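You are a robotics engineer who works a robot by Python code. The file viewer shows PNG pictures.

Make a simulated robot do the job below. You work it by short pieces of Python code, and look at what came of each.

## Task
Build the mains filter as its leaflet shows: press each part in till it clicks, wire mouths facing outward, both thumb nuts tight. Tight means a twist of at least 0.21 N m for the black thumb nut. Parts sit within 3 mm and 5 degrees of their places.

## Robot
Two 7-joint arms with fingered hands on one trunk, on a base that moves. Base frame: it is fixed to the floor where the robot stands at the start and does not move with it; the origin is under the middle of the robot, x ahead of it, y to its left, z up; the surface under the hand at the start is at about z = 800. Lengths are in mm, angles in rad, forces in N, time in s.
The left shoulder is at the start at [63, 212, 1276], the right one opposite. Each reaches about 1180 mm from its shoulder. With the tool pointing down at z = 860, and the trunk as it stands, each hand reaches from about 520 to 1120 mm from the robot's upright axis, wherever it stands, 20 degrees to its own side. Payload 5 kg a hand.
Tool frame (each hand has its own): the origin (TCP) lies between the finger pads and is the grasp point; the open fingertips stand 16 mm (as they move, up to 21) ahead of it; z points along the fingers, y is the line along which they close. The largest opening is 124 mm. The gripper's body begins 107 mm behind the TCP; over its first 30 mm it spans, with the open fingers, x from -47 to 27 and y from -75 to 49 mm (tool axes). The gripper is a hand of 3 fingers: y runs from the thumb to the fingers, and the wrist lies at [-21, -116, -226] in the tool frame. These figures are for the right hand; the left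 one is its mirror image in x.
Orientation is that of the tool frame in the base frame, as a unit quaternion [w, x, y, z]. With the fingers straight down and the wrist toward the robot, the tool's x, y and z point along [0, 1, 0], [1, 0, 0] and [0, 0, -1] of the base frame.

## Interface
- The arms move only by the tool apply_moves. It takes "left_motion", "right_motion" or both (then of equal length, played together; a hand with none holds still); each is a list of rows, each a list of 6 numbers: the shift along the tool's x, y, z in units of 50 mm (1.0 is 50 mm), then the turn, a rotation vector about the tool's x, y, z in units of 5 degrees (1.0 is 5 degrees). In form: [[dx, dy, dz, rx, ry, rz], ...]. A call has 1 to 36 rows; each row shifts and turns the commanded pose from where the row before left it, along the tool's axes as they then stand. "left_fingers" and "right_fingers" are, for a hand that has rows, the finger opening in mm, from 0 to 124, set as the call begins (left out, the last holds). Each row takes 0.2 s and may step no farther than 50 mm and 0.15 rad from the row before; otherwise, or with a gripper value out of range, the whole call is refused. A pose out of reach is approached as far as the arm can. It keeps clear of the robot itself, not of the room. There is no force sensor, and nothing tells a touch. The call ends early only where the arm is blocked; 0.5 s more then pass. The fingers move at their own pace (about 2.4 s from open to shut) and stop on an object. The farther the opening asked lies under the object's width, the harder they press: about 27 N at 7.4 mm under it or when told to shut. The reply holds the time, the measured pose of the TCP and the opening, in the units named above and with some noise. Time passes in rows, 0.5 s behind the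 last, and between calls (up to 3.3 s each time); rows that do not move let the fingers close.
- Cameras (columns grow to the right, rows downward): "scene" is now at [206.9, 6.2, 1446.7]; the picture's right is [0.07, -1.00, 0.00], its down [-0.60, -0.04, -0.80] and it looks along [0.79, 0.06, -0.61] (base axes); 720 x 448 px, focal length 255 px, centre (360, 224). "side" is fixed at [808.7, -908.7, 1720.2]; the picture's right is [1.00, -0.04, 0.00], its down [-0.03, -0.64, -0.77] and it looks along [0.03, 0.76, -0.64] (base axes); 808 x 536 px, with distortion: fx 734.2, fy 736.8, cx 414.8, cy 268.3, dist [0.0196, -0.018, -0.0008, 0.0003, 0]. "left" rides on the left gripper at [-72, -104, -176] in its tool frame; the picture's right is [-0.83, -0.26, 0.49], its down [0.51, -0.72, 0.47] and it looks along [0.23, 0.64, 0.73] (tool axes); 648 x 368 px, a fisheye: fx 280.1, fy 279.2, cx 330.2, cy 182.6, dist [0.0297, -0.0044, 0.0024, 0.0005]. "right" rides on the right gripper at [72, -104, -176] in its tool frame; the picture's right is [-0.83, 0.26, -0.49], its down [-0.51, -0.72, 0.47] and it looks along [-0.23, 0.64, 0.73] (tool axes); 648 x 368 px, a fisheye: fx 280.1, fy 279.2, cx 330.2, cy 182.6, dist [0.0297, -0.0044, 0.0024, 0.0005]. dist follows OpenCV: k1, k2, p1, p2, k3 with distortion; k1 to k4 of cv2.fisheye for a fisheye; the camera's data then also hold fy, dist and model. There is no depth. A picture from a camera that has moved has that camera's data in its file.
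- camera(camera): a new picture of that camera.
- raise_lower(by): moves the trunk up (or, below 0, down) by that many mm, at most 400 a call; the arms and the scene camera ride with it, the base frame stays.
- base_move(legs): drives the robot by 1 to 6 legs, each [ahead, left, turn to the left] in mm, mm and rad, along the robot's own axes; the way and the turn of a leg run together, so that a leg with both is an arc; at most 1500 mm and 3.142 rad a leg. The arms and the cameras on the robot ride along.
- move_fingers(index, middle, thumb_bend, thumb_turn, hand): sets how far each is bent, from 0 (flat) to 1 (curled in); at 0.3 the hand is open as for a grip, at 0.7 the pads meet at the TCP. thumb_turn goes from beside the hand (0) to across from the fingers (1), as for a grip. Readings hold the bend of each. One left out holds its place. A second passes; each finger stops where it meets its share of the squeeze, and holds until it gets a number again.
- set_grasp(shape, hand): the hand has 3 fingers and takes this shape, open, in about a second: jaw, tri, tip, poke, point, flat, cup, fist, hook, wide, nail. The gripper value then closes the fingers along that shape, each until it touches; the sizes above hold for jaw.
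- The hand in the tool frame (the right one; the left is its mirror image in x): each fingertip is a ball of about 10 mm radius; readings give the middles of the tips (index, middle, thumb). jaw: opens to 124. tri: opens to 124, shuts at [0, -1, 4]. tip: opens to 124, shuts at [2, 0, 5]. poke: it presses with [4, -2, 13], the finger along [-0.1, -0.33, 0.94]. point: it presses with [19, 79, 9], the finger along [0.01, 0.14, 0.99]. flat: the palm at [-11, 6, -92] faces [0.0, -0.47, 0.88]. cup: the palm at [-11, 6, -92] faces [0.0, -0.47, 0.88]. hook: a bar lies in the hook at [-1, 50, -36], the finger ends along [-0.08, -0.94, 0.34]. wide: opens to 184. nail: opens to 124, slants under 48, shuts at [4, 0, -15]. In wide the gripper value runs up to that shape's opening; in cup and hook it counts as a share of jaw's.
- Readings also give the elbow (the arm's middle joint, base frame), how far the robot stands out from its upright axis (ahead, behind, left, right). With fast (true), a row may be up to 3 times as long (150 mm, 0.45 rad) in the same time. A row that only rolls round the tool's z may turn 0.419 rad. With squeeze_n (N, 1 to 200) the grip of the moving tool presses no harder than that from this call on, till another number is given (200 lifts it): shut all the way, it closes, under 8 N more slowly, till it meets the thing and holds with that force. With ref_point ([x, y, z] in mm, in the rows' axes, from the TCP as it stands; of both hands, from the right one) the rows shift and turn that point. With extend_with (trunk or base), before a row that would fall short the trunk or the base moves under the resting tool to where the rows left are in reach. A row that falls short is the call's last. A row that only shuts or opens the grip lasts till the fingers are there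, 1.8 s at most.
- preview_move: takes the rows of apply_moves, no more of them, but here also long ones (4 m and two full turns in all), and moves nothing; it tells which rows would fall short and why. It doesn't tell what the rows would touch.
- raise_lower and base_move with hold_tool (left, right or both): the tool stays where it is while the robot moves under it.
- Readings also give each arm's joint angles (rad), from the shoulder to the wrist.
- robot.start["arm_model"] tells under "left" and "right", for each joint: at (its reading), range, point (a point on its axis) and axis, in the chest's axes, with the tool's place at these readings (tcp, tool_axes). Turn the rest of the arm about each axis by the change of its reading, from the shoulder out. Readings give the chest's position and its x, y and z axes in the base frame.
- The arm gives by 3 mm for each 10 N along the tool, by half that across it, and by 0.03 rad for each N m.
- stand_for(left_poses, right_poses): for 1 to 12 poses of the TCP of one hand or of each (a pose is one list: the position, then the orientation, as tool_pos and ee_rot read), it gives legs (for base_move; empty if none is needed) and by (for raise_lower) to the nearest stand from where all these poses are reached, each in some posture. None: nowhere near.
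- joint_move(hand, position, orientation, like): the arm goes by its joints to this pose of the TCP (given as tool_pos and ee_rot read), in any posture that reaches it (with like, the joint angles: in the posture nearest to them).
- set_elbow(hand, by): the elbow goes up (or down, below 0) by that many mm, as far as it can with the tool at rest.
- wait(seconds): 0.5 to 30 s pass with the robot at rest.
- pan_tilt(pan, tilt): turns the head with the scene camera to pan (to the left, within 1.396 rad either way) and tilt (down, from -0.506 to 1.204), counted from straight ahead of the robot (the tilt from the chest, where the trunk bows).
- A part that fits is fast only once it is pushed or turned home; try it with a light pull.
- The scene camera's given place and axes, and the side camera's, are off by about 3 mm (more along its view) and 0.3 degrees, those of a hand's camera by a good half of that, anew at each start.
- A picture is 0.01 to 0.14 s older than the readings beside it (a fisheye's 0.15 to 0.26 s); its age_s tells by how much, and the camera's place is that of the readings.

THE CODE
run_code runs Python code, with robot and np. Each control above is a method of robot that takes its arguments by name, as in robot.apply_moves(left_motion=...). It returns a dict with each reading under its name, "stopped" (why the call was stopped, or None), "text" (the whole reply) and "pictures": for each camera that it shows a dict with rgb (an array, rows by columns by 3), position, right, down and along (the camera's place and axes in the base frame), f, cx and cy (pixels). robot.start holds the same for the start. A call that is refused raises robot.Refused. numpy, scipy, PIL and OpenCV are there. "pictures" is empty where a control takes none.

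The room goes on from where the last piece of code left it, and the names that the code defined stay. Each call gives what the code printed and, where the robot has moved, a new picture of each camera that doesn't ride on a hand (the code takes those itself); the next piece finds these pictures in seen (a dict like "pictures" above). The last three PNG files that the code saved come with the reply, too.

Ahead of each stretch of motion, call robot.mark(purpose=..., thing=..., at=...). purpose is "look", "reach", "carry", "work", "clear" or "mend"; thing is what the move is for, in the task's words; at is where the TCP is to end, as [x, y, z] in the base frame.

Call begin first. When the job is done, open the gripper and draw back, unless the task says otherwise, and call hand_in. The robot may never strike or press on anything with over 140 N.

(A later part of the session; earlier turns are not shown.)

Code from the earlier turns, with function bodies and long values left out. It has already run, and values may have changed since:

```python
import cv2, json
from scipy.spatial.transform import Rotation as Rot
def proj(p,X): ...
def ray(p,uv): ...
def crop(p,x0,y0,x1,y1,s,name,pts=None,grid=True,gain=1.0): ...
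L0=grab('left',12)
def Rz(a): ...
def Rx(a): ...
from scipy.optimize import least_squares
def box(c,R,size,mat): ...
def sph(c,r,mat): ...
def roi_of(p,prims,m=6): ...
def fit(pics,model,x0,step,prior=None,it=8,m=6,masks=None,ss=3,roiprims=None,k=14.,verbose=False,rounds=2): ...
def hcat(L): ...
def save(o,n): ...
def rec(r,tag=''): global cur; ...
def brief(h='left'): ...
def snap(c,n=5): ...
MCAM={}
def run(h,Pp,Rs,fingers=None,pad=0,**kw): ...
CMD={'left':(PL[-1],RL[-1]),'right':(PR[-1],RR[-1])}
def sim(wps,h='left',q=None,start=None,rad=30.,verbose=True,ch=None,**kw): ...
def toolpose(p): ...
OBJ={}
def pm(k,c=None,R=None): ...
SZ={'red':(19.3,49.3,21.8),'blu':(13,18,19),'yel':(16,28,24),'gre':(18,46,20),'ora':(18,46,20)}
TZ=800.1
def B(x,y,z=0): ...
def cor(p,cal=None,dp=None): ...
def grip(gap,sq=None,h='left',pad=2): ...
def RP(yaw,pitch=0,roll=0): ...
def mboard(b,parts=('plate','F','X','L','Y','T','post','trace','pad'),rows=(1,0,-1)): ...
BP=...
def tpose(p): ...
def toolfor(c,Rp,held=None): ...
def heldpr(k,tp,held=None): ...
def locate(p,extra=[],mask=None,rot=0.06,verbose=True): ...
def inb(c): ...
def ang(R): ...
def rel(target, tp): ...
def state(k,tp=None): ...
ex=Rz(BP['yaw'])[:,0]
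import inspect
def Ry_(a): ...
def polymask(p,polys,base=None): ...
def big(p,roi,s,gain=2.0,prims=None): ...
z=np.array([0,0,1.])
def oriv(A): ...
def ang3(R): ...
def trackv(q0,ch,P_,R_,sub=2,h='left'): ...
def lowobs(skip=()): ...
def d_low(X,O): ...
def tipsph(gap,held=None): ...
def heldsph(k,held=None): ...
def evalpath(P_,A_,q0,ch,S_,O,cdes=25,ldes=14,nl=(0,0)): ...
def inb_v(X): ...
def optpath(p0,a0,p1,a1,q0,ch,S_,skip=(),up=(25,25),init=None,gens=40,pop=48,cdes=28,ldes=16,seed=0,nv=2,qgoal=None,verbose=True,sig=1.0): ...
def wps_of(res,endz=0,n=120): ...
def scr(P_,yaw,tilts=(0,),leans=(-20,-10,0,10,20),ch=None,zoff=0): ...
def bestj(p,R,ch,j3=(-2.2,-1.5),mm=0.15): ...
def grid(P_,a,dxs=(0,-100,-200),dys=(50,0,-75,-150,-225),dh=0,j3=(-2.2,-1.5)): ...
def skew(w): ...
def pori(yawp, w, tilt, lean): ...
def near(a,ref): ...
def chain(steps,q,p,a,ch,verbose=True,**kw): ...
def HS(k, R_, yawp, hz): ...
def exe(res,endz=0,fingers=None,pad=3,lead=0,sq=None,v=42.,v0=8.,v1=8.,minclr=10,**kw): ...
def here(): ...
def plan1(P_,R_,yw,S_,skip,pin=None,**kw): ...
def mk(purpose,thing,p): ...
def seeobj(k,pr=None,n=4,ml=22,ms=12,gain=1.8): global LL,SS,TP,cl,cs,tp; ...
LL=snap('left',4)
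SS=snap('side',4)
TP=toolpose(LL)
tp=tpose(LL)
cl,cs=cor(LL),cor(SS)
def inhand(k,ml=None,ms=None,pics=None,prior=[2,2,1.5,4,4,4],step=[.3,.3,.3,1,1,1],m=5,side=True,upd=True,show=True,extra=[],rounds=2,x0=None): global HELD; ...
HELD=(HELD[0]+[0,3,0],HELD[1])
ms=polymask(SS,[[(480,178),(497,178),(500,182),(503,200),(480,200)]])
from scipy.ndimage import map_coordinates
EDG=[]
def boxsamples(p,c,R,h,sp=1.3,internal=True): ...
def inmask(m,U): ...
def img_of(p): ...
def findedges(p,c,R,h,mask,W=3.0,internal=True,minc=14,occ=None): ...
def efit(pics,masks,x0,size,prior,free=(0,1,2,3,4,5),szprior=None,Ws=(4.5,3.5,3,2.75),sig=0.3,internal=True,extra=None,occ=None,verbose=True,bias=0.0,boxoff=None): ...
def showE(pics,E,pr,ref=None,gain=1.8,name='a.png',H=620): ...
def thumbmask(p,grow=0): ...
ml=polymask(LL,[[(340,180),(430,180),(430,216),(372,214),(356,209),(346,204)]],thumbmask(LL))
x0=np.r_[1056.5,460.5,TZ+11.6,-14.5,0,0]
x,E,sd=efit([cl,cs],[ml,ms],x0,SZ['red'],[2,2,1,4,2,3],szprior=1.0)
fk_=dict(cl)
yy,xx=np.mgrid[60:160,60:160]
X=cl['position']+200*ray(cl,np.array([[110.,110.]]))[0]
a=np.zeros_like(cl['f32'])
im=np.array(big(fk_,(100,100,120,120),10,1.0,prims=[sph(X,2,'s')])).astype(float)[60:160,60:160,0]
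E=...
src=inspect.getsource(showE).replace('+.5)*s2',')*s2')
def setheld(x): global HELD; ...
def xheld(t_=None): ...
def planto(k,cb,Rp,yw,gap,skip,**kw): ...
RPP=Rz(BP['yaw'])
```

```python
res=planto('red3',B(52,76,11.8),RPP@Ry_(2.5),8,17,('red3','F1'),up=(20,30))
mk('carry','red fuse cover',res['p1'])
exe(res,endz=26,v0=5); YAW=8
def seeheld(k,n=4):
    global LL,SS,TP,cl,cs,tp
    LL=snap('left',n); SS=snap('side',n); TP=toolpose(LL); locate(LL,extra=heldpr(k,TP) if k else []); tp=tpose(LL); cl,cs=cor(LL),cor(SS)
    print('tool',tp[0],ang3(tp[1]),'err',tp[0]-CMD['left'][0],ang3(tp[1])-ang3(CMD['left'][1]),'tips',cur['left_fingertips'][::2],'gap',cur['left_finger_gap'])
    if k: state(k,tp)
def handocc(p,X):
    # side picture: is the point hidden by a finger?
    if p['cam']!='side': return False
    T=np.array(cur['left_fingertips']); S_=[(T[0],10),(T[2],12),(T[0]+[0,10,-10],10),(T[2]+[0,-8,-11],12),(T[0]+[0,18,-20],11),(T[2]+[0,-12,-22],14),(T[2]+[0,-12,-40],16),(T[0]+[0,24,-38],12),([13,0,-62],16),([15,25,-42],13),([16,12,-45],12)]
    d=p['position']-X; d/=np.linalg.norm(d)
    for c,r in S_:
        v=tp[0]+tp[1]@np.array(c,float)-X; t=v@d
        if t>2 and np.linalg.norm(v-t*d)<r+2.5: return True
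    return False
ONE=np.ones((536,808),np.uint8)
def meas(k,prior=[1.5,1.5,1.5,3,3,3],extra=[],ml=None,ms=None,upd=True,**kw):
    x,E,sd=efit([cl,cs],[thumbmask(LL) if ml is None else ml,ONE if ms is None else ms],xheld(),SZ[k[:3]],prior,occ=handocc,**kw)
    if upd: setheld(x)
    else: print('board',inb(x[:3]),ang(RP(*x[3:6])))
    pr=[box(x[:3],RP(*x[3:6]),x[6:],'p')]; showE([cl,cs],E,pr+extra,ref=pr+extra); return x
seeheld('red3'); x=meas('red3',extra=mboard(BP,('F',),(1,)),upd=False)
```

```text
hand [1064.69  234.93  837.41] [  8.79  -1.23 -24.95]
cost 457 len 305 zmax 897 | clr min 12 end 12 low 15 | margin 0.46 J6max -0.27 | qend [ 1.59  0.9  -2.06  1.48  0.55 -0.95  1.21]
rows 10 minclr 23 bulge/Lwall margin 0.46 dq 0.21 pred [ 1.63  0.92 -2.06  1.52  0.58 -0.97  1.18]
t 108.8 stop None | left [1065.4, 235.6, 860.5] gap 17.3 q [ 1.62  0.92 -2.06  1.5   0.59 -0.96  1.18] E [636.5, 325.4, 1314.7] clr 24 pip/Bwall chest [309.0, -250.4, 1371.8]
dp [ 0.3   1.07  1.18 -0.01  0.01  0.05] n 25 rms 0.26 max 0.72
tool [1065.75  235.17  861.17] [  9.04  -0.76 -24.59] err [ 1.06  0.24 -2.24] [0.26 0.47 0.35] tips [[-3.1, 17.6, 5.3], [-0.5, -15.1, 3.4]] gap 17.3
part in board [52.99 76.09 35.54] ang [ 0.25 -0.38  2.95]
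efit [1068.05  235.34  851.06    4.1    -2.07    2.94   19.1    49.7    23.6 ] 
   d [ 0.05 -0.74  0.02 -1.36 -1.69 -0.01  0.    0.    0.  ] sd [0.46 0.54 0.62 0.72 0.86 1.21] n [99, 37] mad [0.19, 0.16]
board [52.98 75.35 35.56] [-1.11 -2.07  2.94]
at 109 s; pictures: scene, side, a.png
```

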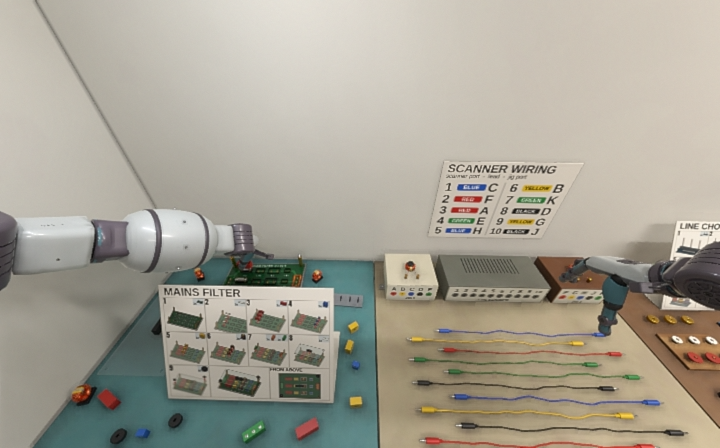

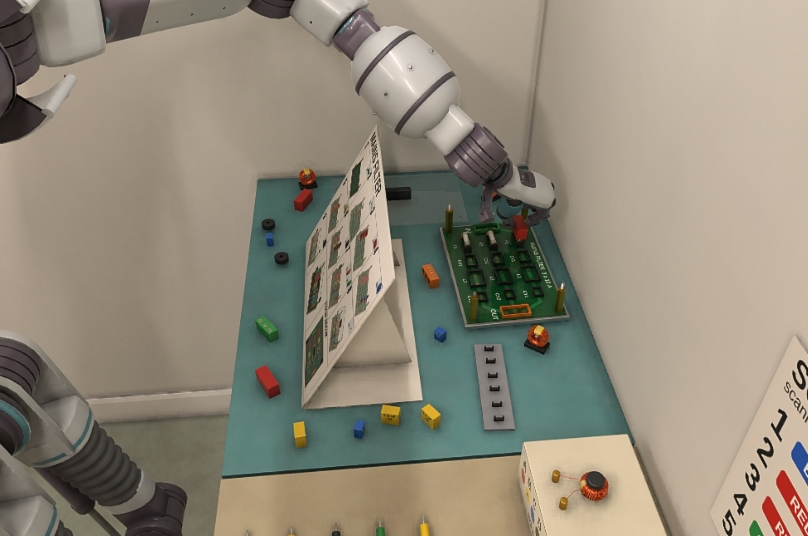

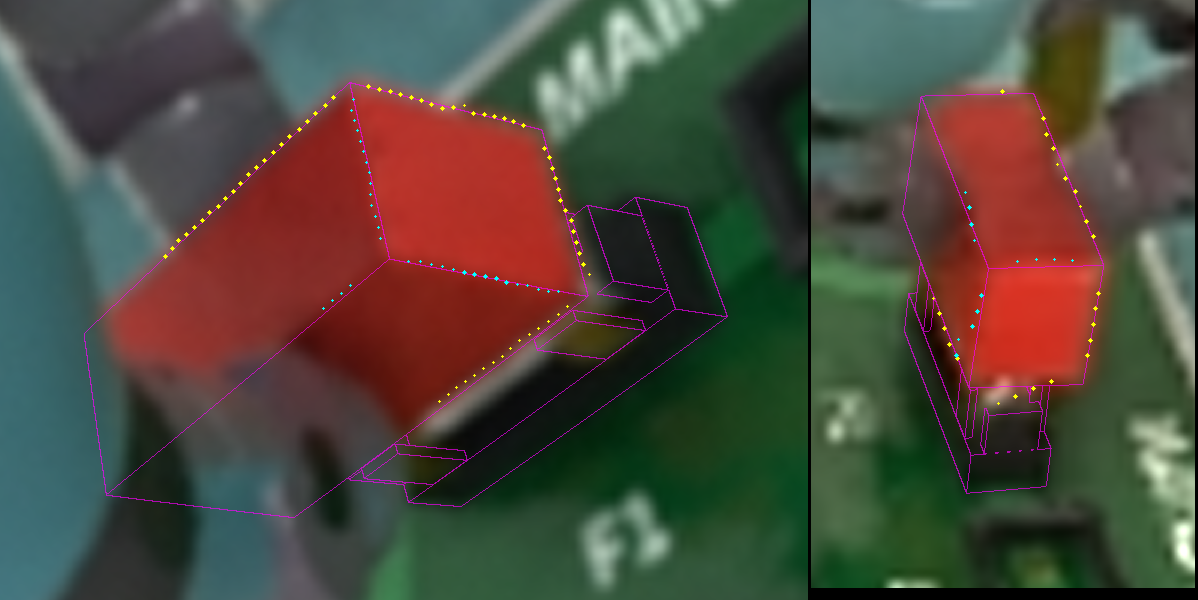

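```python
x=meas('red3',prior=[3,3,3,5,5,5],extra=mboard(BP,('F',),(1,)),upd=False,szprior=1.5)
x2,E2,sd=efit([cl],[thumbmask(LL)],x[:6],SZ['red'],[3,3,3,5,5,5])
print(inb(x2[:3]),ang(RP(*x2[3:6])))
pr=[box(x[:3],RP(*x[3:6]),x[6:],'p')]
save(hcat([big(cs,(505,210,535,248),22),big(cs,(505,210,535,248),22,prims=pr)]),'b.png')
```

```text
efit [1068.    235.45  850.99    4.24   -2.01    2.71   19.09   49.81   23.91] 
   d [ 0.   -0.63 -0.05 -1.21 -1.62 -0.24 -0.01  0.11  0.31] sd [0.56 0.95 0.77 0.99 1.05 1.39 0.4  1.31 0.47] n [99, 37] mad [0.19, 0.18]
board [52.94 75.47 35.49] [-0.96 -2.01  2.71]
efit [1068.43  235.59  850.65    3.58   -2.53    3.03   19.1    49.7    23.6 ] 
   d [ 0.42  0.15 -0.34 -0.66 -0.53  0.32  0.    0.    0.  ] sd [1.2  1.32 1.53 0.99 1.01 1.37] n [99] mad [0.15]
[53.38 75.57 35.15] [-1.62 -2.53  3.03]
at 109 s; pictures: a.png, b.png
```

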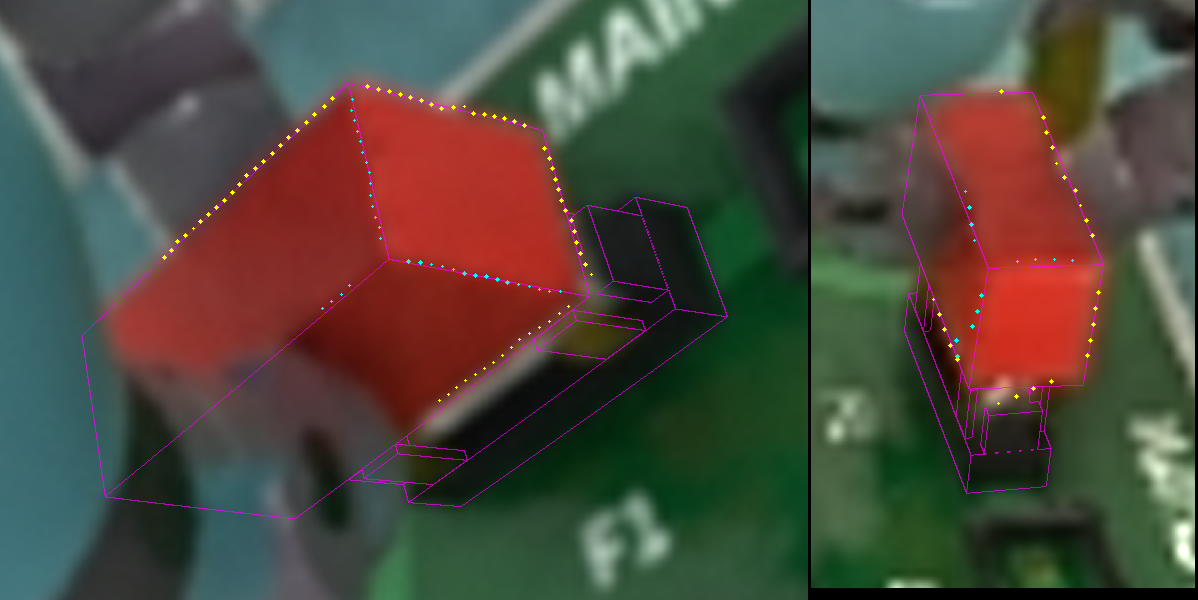

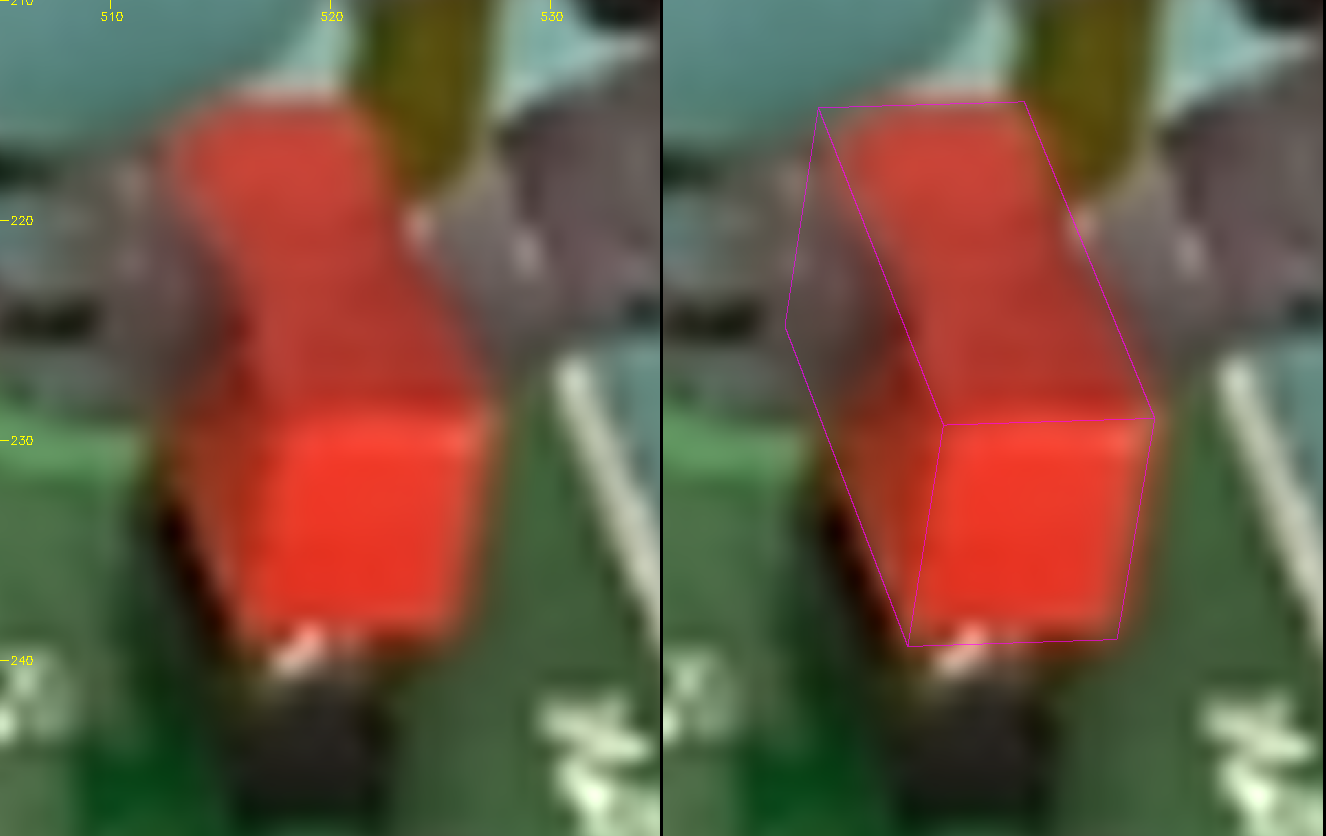

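```python
d=locate(SS,extra=heldpr('red3',tp)); cs=cor(SS)
x=meas('red3',prior=[2,2,2,3,3,3],extra=mboard(BP,('F',),(1,)))
def seatpose(k,bx,by,zb,roll=0,pitch=0,yaw=0):
    Rp=Rz(RPYAW+yaw)@Rx(pitch)@Ry_(roll); return toolfor(B(bx,by,zb)+Rp@[0,0,SZ[k[:3]][2]/2],Rp)
RPYAW=BP['yaw']
def seq(poses,pad=3,**kw):
    tg=[rel(t,tp) for t in poses]; return run('left',[t[0] for t in tg],[t[1] for t in tg],pad=pad,**kw)
qs,c,mg=sim([rel(seatpose('red3',52,76,-2,roll=1.5),tp)])
seq([seatpose('red3',52,76,z_,roll=1.5) for z_ in(22,20,17,14,12)])
seeheld('red3'); locate(SS,extra=heldpr('red3',tp)); cs=cor(SS); x=meas('red3',extra=mboard(BP,('F',),(1,)),upd=False)
```

```text
dp [ 0.14 -0.29  0.03  0.01 -0.01  0.01] n 12 rms 0.16 max 0.33
efit [1068.2   235.48  850.92    4.02   -2.06    2.82   19.1    49.7    23.6 ] 
   d [ 0.2  -0.6  -0.11 -1.44 -1.68 -0.13  0.    0.    0.  ] sd [0.5  0.58 0.67 0.72 0.87 1.21] n [99, 37] mad [0.2, 0.17]
held [-4.36  2.33  9.31] board [53.14 75.48 35.42] [-1.19 -2.06  2.82]
rows 2 minclr 8 bulge/leaflet @1 [1064.  235.  838.] | end clr 8 bulge/leaflet | margin 0.50 @1 | dq 0.05 err 0.0 | qend [ 1.58  0.89 -2.06  1.49  0.51 -1.    1.26]
dp [ 1.09  1.32 -0.73 -0.08 -0.01  0.04] n 21 rms 0.33 max 0.81
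tool [1065.38  235.18  849.48] [  9.98  -2.5  -26.94] err [ 1.76  0.25 -2.23] [ 0.05  0.22 -0.04] tips [[-3.1, 17.6, 5.3], [0.3, -15.9, 2.7]] gap 17.3
part in board [53.04 76.   23.82] ang [-0.21  0.42  1.29]
dp [ 0.19 -0.17  0.02  0.01 -0.01  0.01] n 12 rms 0.16 max 0.36
efit [1067.53  235.2   839.72    6.04    0.74    2.43   19.1    49.7    23.6 ] 
   d [-0.52 -0.79  0.4   1.05  0.31  1.14  0.    0.    0.  ] sd [0.44 0.54 0.59 0.8  1.05 0.81] n [97, 33] mad [0.14, 0.13]
board [52.45 75.27 24.22] [0.84 0.74 2.43]
at 111 s; pictures: scene, side, a.png
```

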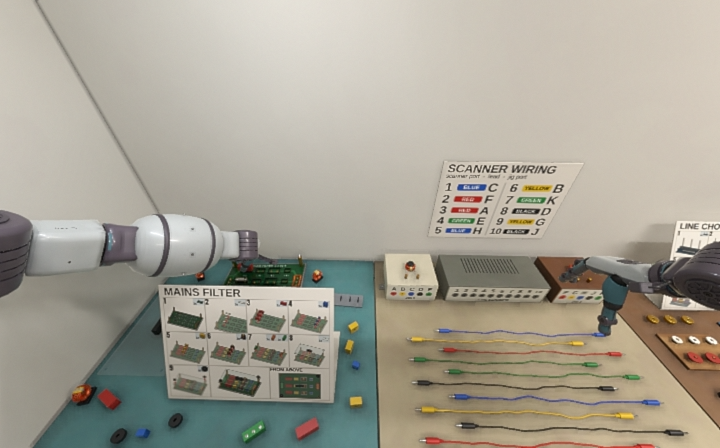

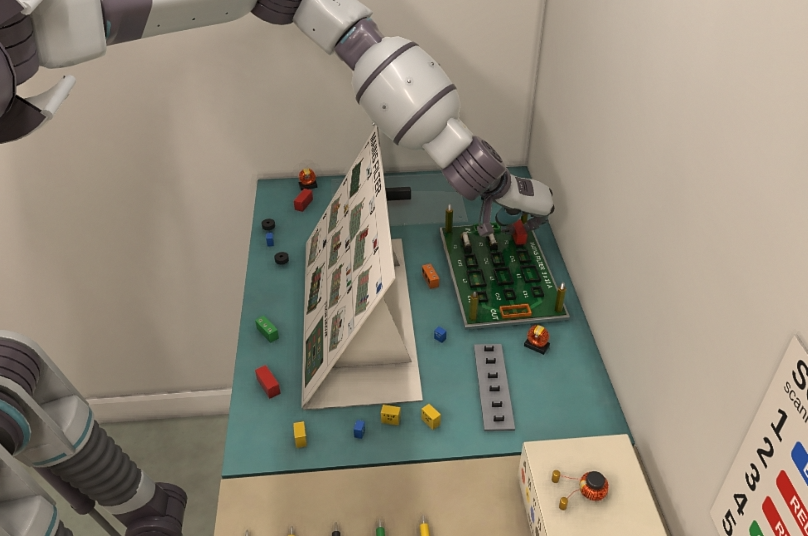

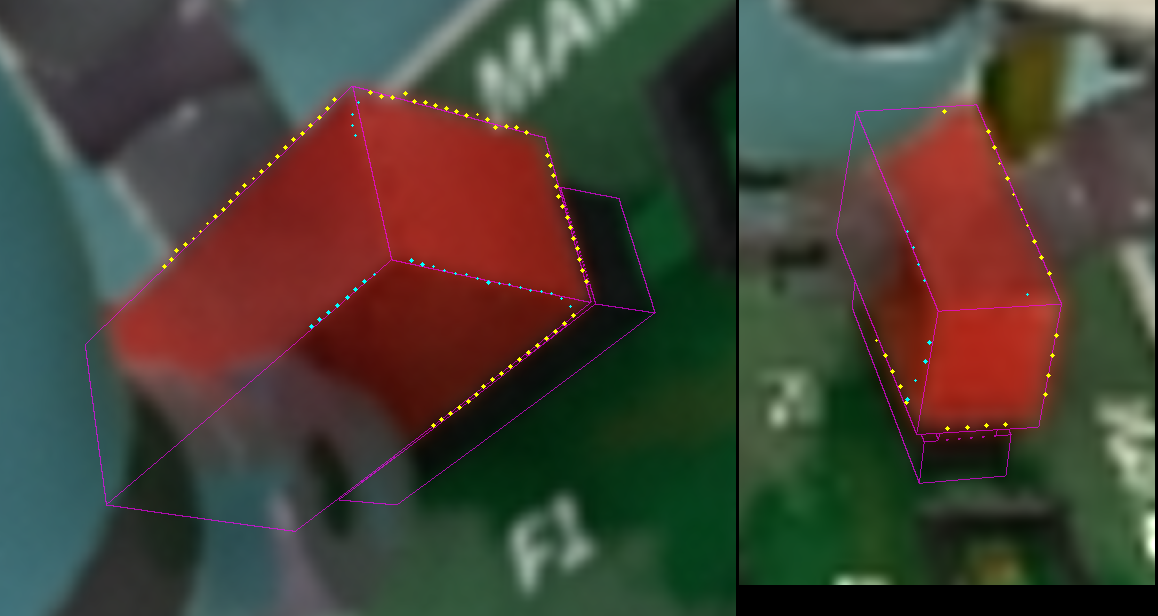

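```python
mk('work','red fuse cover',seatpose('red3',52,76,0,roll=2)[0])
seq([seatpose('red3',52.3,76.3,z_,roll=2.0) for z_ in(9.5,6.5,3.5,0.5,-2.5,-5,-6.5)])
seeheld('red3'); locate(SS,extra=heldpr('red3',tp)); cs=cor(SS); x=meas('red3',extra=mboard(BP,('F',),(1,)),upd=False,prior=[2,2,5,3,3,3]); brief()
```

```text
dp [ 1.53  1.07  0.72  0.02 -0.    0.11] n 19 rms 0.38 max 0.92
tool [1065.14  235.93  836.  ] [ 10.43  -2.09 -26.23] err [1.75 0.65 2.77] [ 0.27 -0.11  0.31] tips [[-3.1, 17.6, 5.3], [0.3, -15.9, 2.7]] gap 17.3
part in board [52.81 76.66 10.31] ang [ 0.22 -0.32  1.64]
dp [ 0.2  -0.23  0.06  0.   -0.01  0.01] n 12 rms 0.13 max 0.31
efit [1067.6   236.25  827.32    4.83   -0.7     0.63   19.1    49.7    23.6 ] 
   d [-0.17 -0.37  1.51 -0.59 -0.38 -1.    0.    0.    0.  ] sd [0.55 0.72 0.8  0.9  1.32 0.91] n [87, 31] mad [0.13, 0.17]
board [52.61 76.3  11.82] [-0.37 -0.7   0.63]
t 112.6 stop None | left [1065.4, 237.2, 835.5] gap 17.3 q [ 1.58  0.88 -2.06  1.47  0.53 -0.99  1.25] E [642.7, 311.6, 1300.4] clr 10 bulge/leaflet chest [307.3, -249.0, 1373.2]
at 113 s; pictures: scene, side, a.png
```

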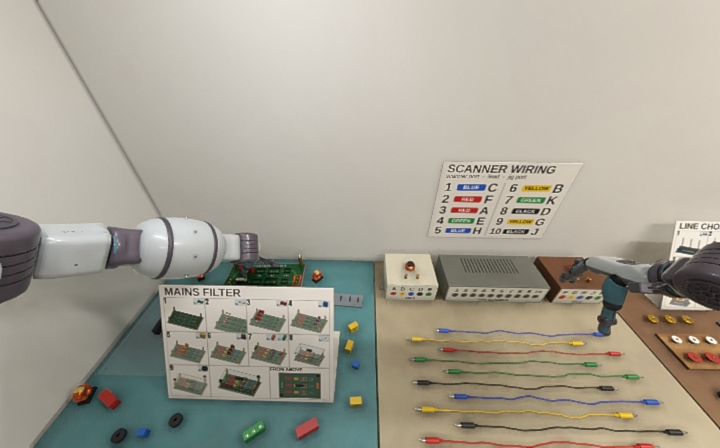

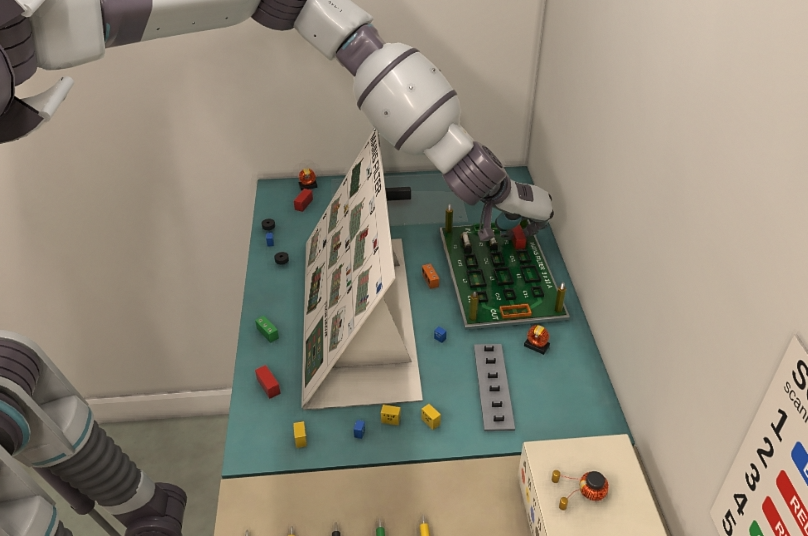

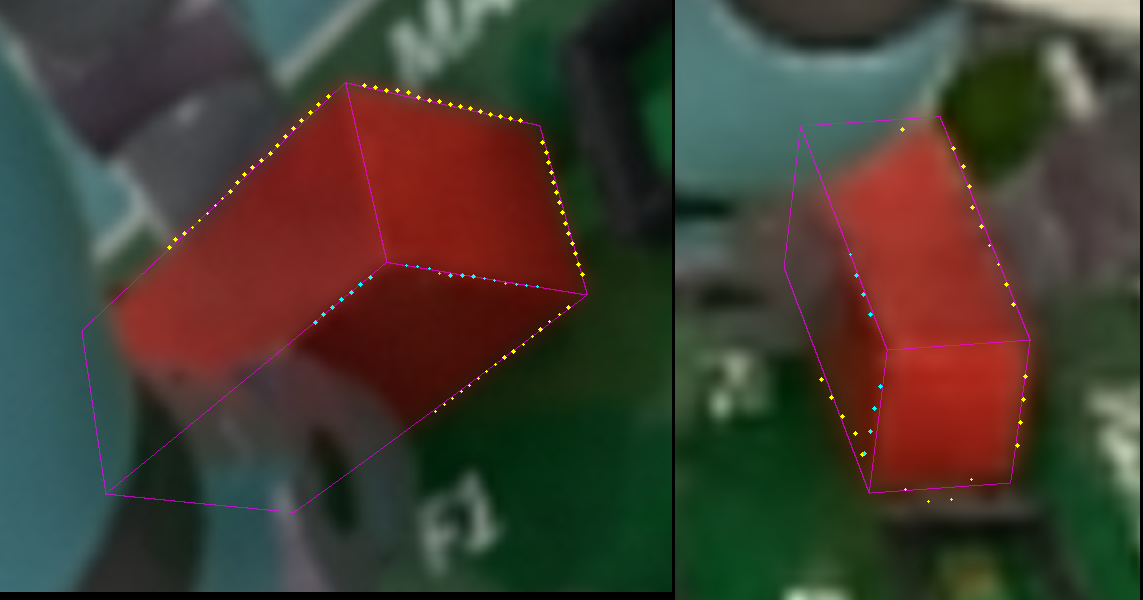

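```python
def zrows(zs,pad=3,**kw):
    p0,R0=CMD['left']; return run('left',[p0+z*d for d in zs],[R0]*len(zs),pad=pad,**kw)
def check(k,extra=[],**kw):
    global cs
    seeheld(k); locate(SS,extra=heldpr(k,tp),verbose=False); cs=cor(SS); return meas(k,extra=extra,upd=False,**kw)
zrows([-1.5,-1.5,2.5,6,8.5,10])
x=check('red3',prior=[2,2,5,3,3,3])
```

```text
dp [ 2.37  0.65 -0.64 -0.02 -0.01  0.05] n 20 rms 0.35 max 0.84
tool [1065.3   236.08  841.99] [ 10.38  -1.89 -26.24] err [ 1.91  0.8  -1.24] [0.22 0.09 0.29] tips [[-3.1, 16.8, 4.9], [-0.6, -15.1, 3.2]] gap 16.1
part in board [52.95 76.79 16.29] ang [ 0.17 -0.32  1.84]
efit [1067.19  235.5   831.88    5.27   -0.36    0.23   19.1    49.7    23.6 ] 
   d [-0.7  -1.26  0.08 -0.1  -0.04 -1.61  0.    0.    0.  ] sd [0.55 0.72 0.81 0.78 1.31 1.03] n [94, 31] mad [0.17, 0.18]
board [52.13 75.59 16.37] [ 0.07 -0.36  0.23]
at 115 s; pictures: scene, side, a.png
```

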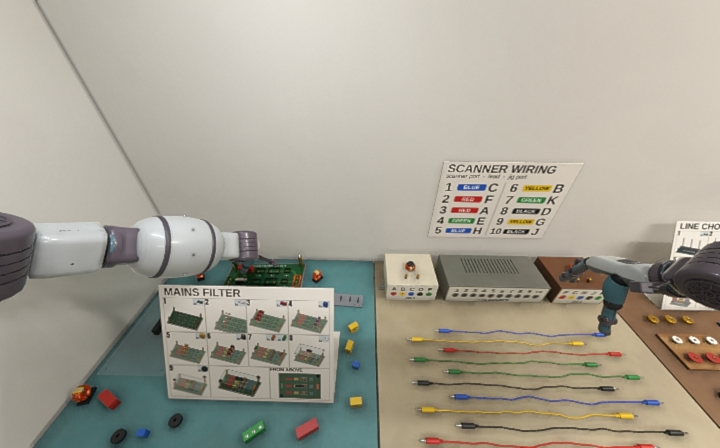

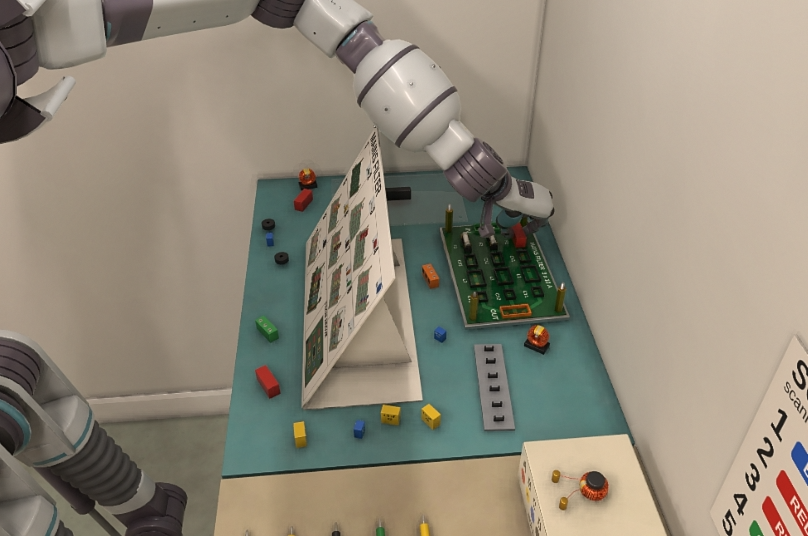

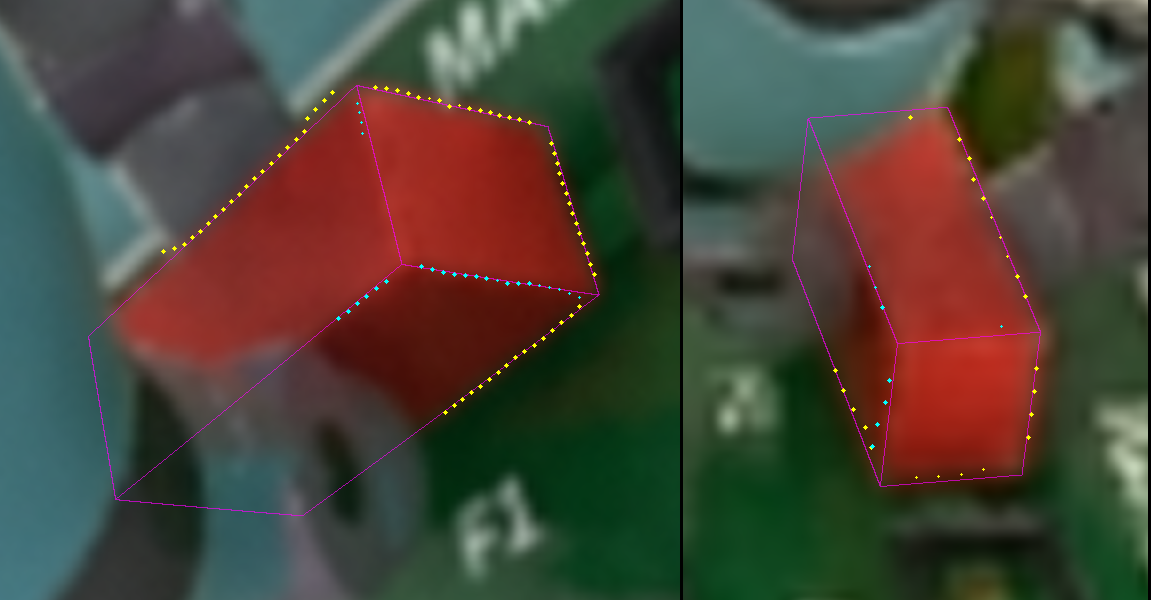

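```python
mk('mend','red fuse cover',CMD['left'][0]+[0,0,-2])
zrows([-2.5,-4.6],pad=0)
zrows([0,0.5,2,2.8],pad=0,fingers=24)
grip(0,sq=27,pad=1)
seeheld(None); locate(SS,verbose=False); cs=cor(SS)
HELD=(tp[1].T@(B(52,76,11.8)-tp[0]),tp[1].T@Rz(BP['yaw'])); x=meas('red3',prior=[2,2,3,3,3,3])
```

```text
dp [ 2.32  3.3  -0.02 -0.02 -0.03  0.41] n 20 rms 0.32 max 0.82
tool [1064.84  237.57  839.84] [ 10.93  -1.92 -26.31] err [ 1.45  2.3  -1.59] [0.77 0.05 0.22] tips [[-6.9, 19.0, 5.1], [1.3, -14.3, 1.4]] gap 15.4
efit [1067.68  235.32  829.      4.06   -1.49    5.32   19.1    49.7    23.6 ] 
   d [ 0.66 -0.58  1.7  -1.14 -1.49  5.32  0.    0.    0.  ] sd [0.5  0.64 0.72 0.79 1.07 0.78] n [96, 33] mad [0.11, 0.22]
held [-7.31  2.    8.56] board [52.61 75.36 13.5 ] [-1.14 -1.49  5.32]
at 119 s; pictures: scene, side, a.png
```

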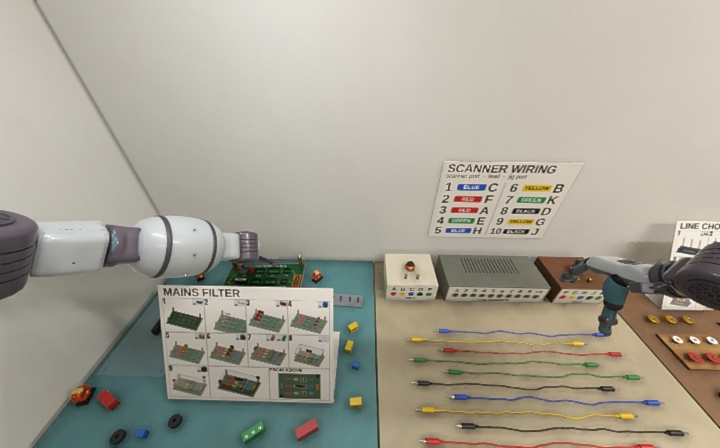

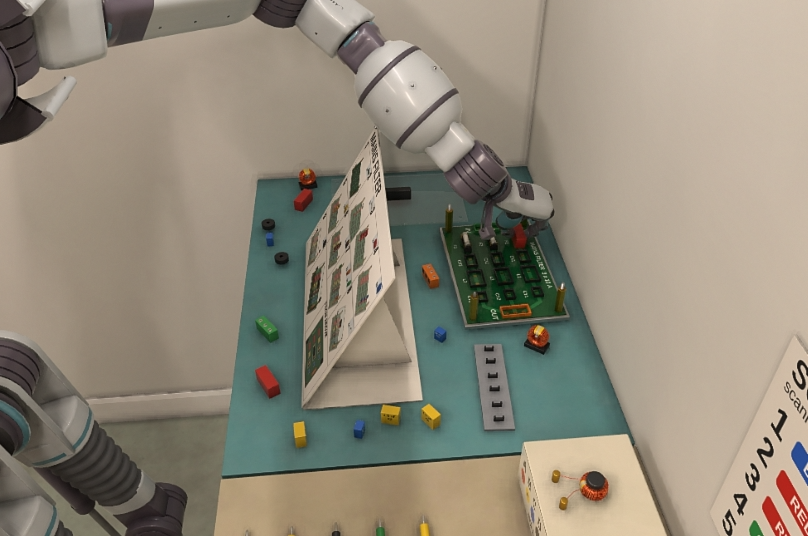

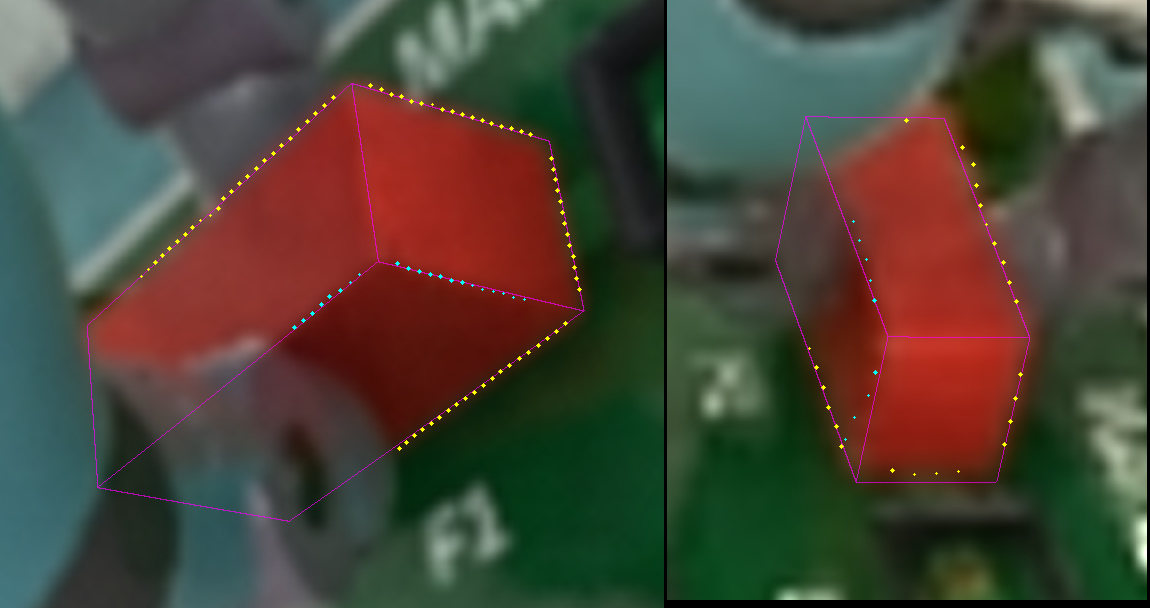

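```python
p0,R0=CMD['left']
run('left',[p0+[0,0,-0.3],p0+[0,0,-0.6]],[R0]*2,fingers=24)
grip(0,sq=15,pad=1)
seeheld(None); locate(SS,verbose=False); cs=cor(SS)
HELD=(tp[1].T@(B(52,76,11.8)-tp[0]),tp[1].T@Rz(BP['yaw'])); x=meas('red3',prior=[2,2,3,3,3,3])
```

```text
dp [ 1.95  0.36 -0.95 -0.04 -0.01  0.12] n 19 rms 0.36 max 0.89
tool [1065.83  236.6   839.79] [ 10.42  -1.92 -26.27] err [ 2.44  1.33 -1.04] [0.26 0.06 0.27] tips [[-2.1, 16.9, 6.4], [0.1, -17.0, 3.0]] gap 12.9
efit [1066.8   235.99  828.74    4.27   -0.89    0.08   19.1    49.7    23.6 ] 
   d [-0.21  0.1   1.44 -0.93 -0.89  0.08  0.    0.    0.  ] sd [0.52 0.68 0.77 0.83 1.26 0.89] n [93, 31] mad [0.14, 0.16]
held [-5.6   0.48  9.59] board [51.8  76.12 13.24] [-0.93 -0.89  0.08]
at 122 s; pictures: scene, side, a.png
```

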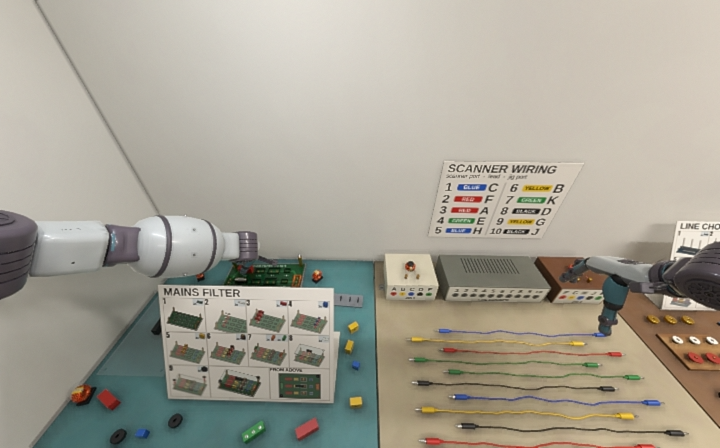

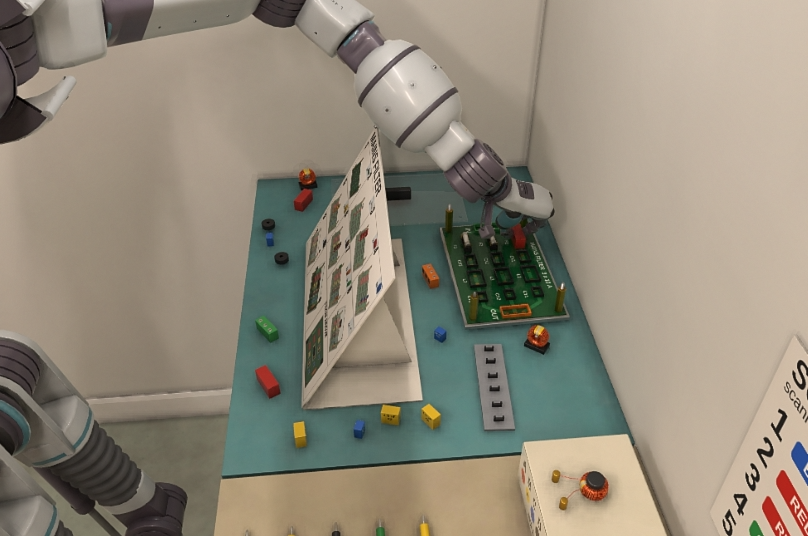

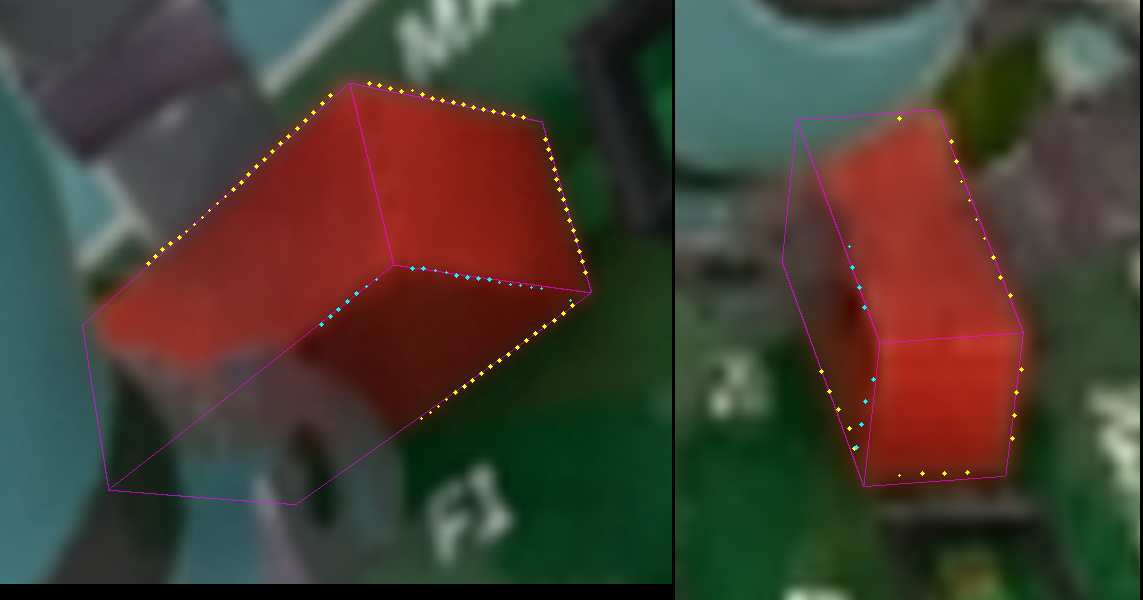

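```python
HIST=[]
def keep(tag):
    HIST.append((tag,snap('side',10),LL,tp,CMD['left'])); return len(HIST)-1
keep('red3 rest')
mk('work','red fuse cover',seatpose('red3',52,76,0)[0])
zrows([4,11,17,19.5,17,12,7,3,0,-2,-3.5])
x=check('red3',prior=[2,2,3,3,3,3]); keep('red3 10N')
def shift(pa,pb,roi,mask=None):
    x0,y0,x1,y1=[int(v) for v in roi]; A=pa['f32'][y0:y1,x0:x1]; yy,xx=np.mgrid[y0:y1,x0:x1].astype(float)
    def f(v):
        Bm=np.stack([map_coordinates(pb['f32'][...,k],[yy+v[1],xx+v[0]],order=3) for k in range(3)],2) if 0 else np.stack([map_coordinates(pb['f32'][y0-6:y1+6,x0-6:x1+6,k],[yy-y0+6+v[1],xx-x0+6+v[0]],order=3) for k in range(3)],2)
        return (Bm*v[2]-A).ravel()
    s=least_squares(f,[0,0,1.],loss='soft_l1',f_scale=6); return s.x
def dz_between(i,j,P_,half=(5,3)):
    c_=cor(HIST[i][1],dp=np.zeros(6)); u=proj(c_,P_[None])[0]; v=shift(HIST[i][1],HIST[j][1],(u[0]-half[0],u[1]-half[1],u[0]+half[0]+1,u[1]+half[1]+1))
    J=np.stack([proj(c_,(P_+d_)[None])[0]-u for d_ in(ex,z)],1); return np.linalg.solve(J,v[:2])
Pt=B(52,76-24.85,24)
print('dx,dz',dz_between(0,1,Pt,(7,3)))
```

```text
dp [ 1.37  0.35  0.94 -0.01 -0.01  0.06] n 19 rms 0.35 max 0.87
tool [1066.4   236.67  837.89] [ 10.44  -1.97 -26.23] err [3.01 1.39 0.56] [0.29 0.   0.31] tips [[-2.1, 16.9, 6.4], [0.1, -17.0, 3.0]] gap 12.7
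part in board [52.38 76.13 11.34] ang [-0.91 -0.92  0.02]
efit [1067.27  235.91  827.59    4.05   -1.12   -0.01   19.1    49.7    23.6 ] 
   d [-0.12 -0.15  0.75 -0.24 -0.2  -0.02  0.    0.    0.  ] sd [0.52 0.68 0.77 0.8  1.21 0.82] n [90, 31] mad [0.13, 0.16]
board [52.25 75.99 12.09] [-1.15 -1.12 -0.01]
dx,dz [ 0.12 -0.02]
at 125 s; pictures: scene, side, a.png
```

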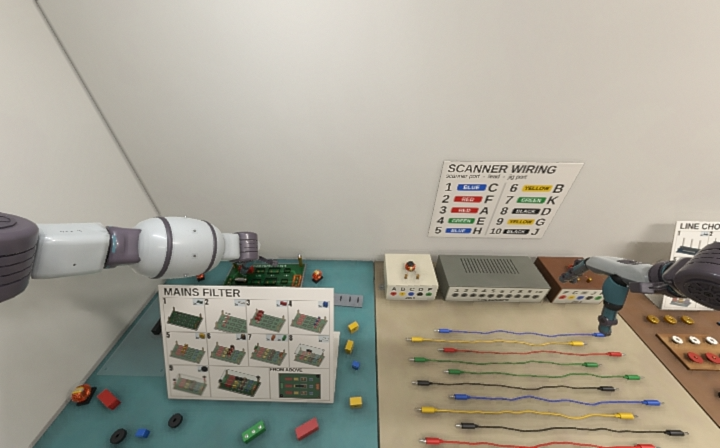

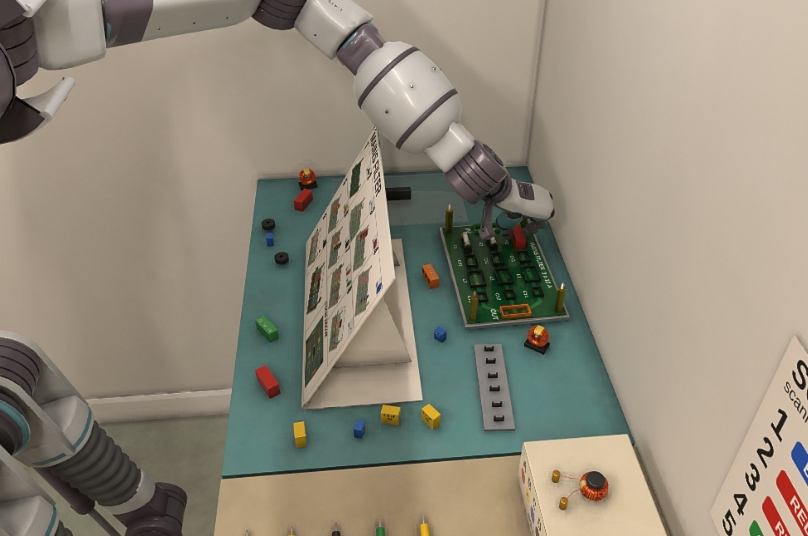

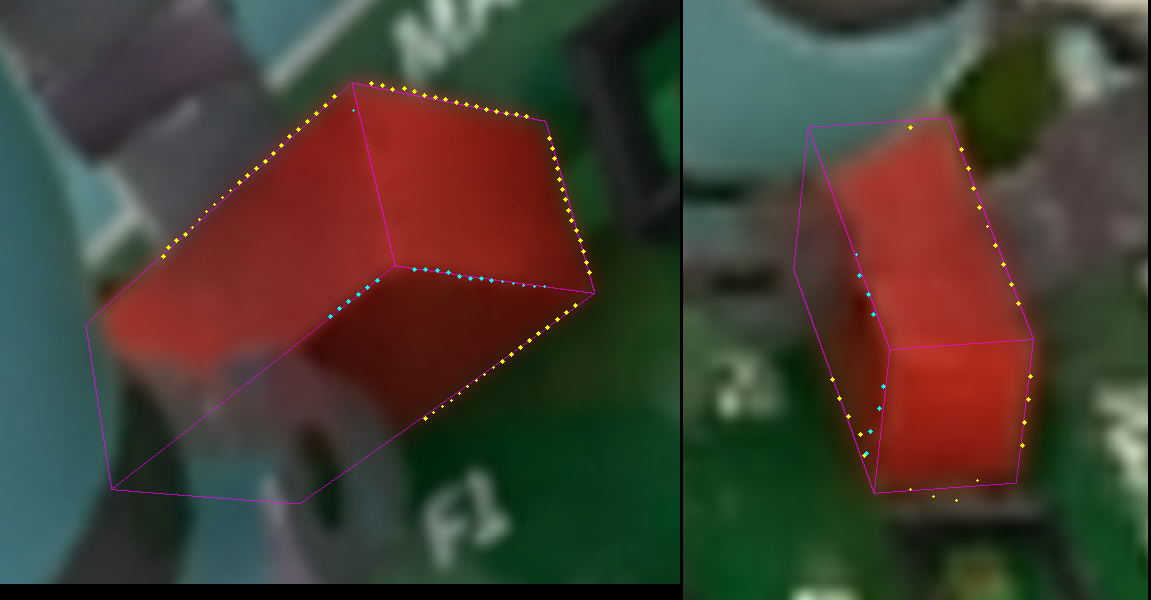

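```python
def cmpH(idx,roi,s=18,gain=1.8,name='a.png'):
    save(hcat([big(HIST[i][1],roi,s,gain) for i in idx]),name)
cmpH([0,1],(506,222,534,254),s=22)
for i in(0,1):
    a=HIST[i][1]['f32']; print(i,'R',a[226:252,519:523,0].mean(1).round(0))
    print(i,'Y',(a[226:252,519:523]@[.3,.59,.11]).mean(1).round(0))
print(dz_between(0,1,B(52,76-24.85,2),(3,4)),dz_between(0,1,B(52,76-24.85,12),(7,8)))
```

```text
0 R [ 58.  63.  71.  72.  71.  74.  79.  81.  83.  87.  90.  91.  95. 101.  97.  98.  94.  91.  87.  82.  75.  64.  42.  35.  35.  13.]
0 Y [37. 38. 44. 43. 40. 40. 42. 42. 43. 45. 46. 45. 46. 49. 44. 45. 42. 41. 38. 36. 33. 32. 25. 30. 34. 14.]
1 R [ 55.  62.  72.  77.  77.  78.  80.  83.  85.  88.  89.  90.  91.  96. 101.  96.  95.  90.  86.  82.  76.  66.  52.  43.  36.  13.]
1 Y [35. 38. 44. 46. 44. 43. 43. 43. 43. 46. 46. 46. 45. 46. 48. 43. 43. 40. 38. 36. 33. 30. 29. 33. 33. 14.]
[ 0.04 -0.14] [ 0.13 -0.09]
at 125 s; pictures: a.png
```

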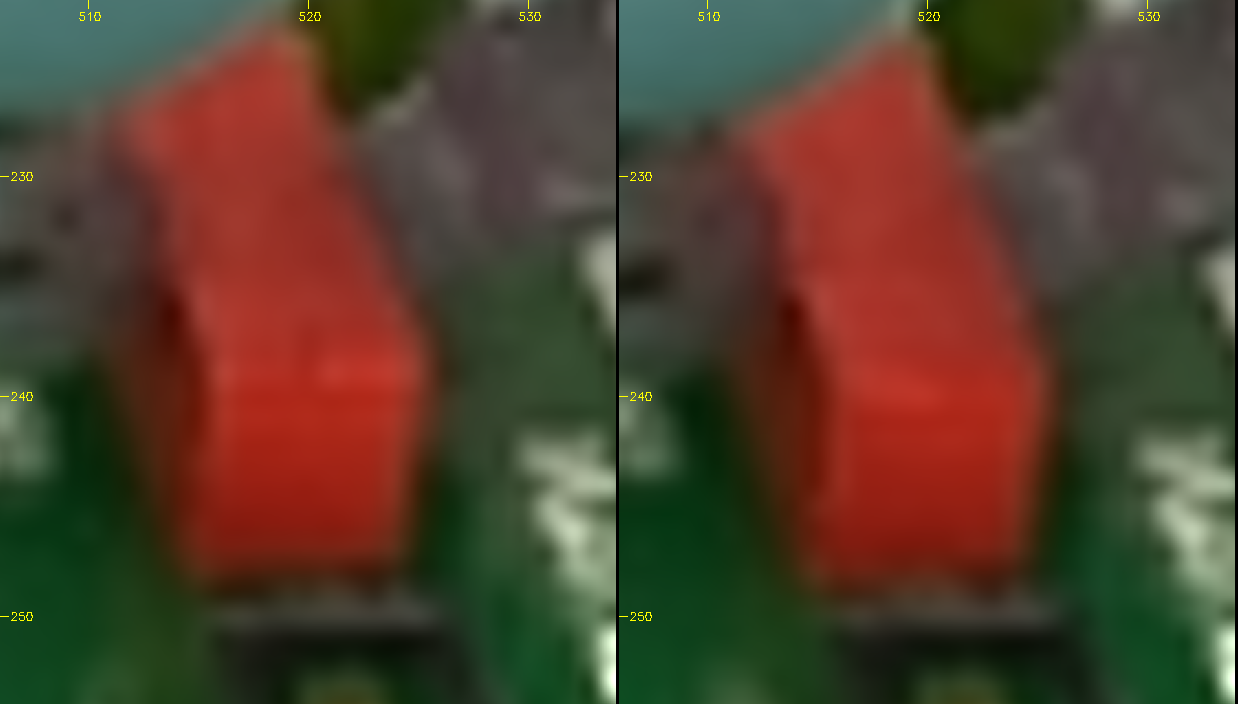

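```python
def shift(pa,pb,roi):
    x0,y0,x1,y1=[int(v) for v in roi]; A=pa['f32'][y0:y1,x0:x1].astype(float); yy,xx=np.mgrid[y0:y1,x0:x1].astype(float); Bi=pb['f32'][y0-6:y1+6,x0-6:x1+6].astype(float)
    def f(v): return (np.stack([map_coordinates(Bi[...,k],[yy-y0+6+v[1],xx-x0+6+v[0]],order=3) for k in range(3)],2)*v[2]-A).ravel()
    s=least_squares(lambda v:f(v-[1,1,0]),[1,1,1.],loss='soft_l1',f_scale=6,diff_step=1e-2); return s.x-[1,1,0]
print(dz_between(0,1,B(52,76-24.85,20),(7,4)))
zrows([-2.5,-5,-7])
x=check('red3',prior=[2,2,4,3,3,3]); keep('red3 25N'); print(dz_between(1,2,B(52,76-24.85,20),(7,4)))
cmpH([0,1,2],(506,222,534,254),s=18,name='b.png')
```

```text
[ 0.31 -1.37]
dp [ 1.97  0.27  0.01 -0.    0.    0.  ] n 19 rms 0.38 max 0.86
tool [1066.22  236.03  836.52] [ 10.59  -2.3  -26.33] err [2.83 0.75 6.19] [ 0.43 -0.32  0.21] tips [[-2.1, 16.9, 6.4], [0.9, -17.4, 2.8]] gap 13.4
part in board [52.21 75.53  9.97] ang [-0.76 -0.79 -0.3 ]
efit [1067.39  235.98  827.54    3.69   -1.24    0.29   19.1    49.7    23.6 ] 
   d [ 0.13  0.53  2.07 -0.75 -0.45  0.58  0.    0.    0.  ] sd [0.54 0.7  0.78 0.86 1.33 0.93] n [90, 32] mad [0.11, 0.15]
board [52.38 76.05 12.04] [-1.51 -1.24  0.29]
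[ 0.1  -0.17]
at 126 s; pictures: scene, side, a.png, b.png
```

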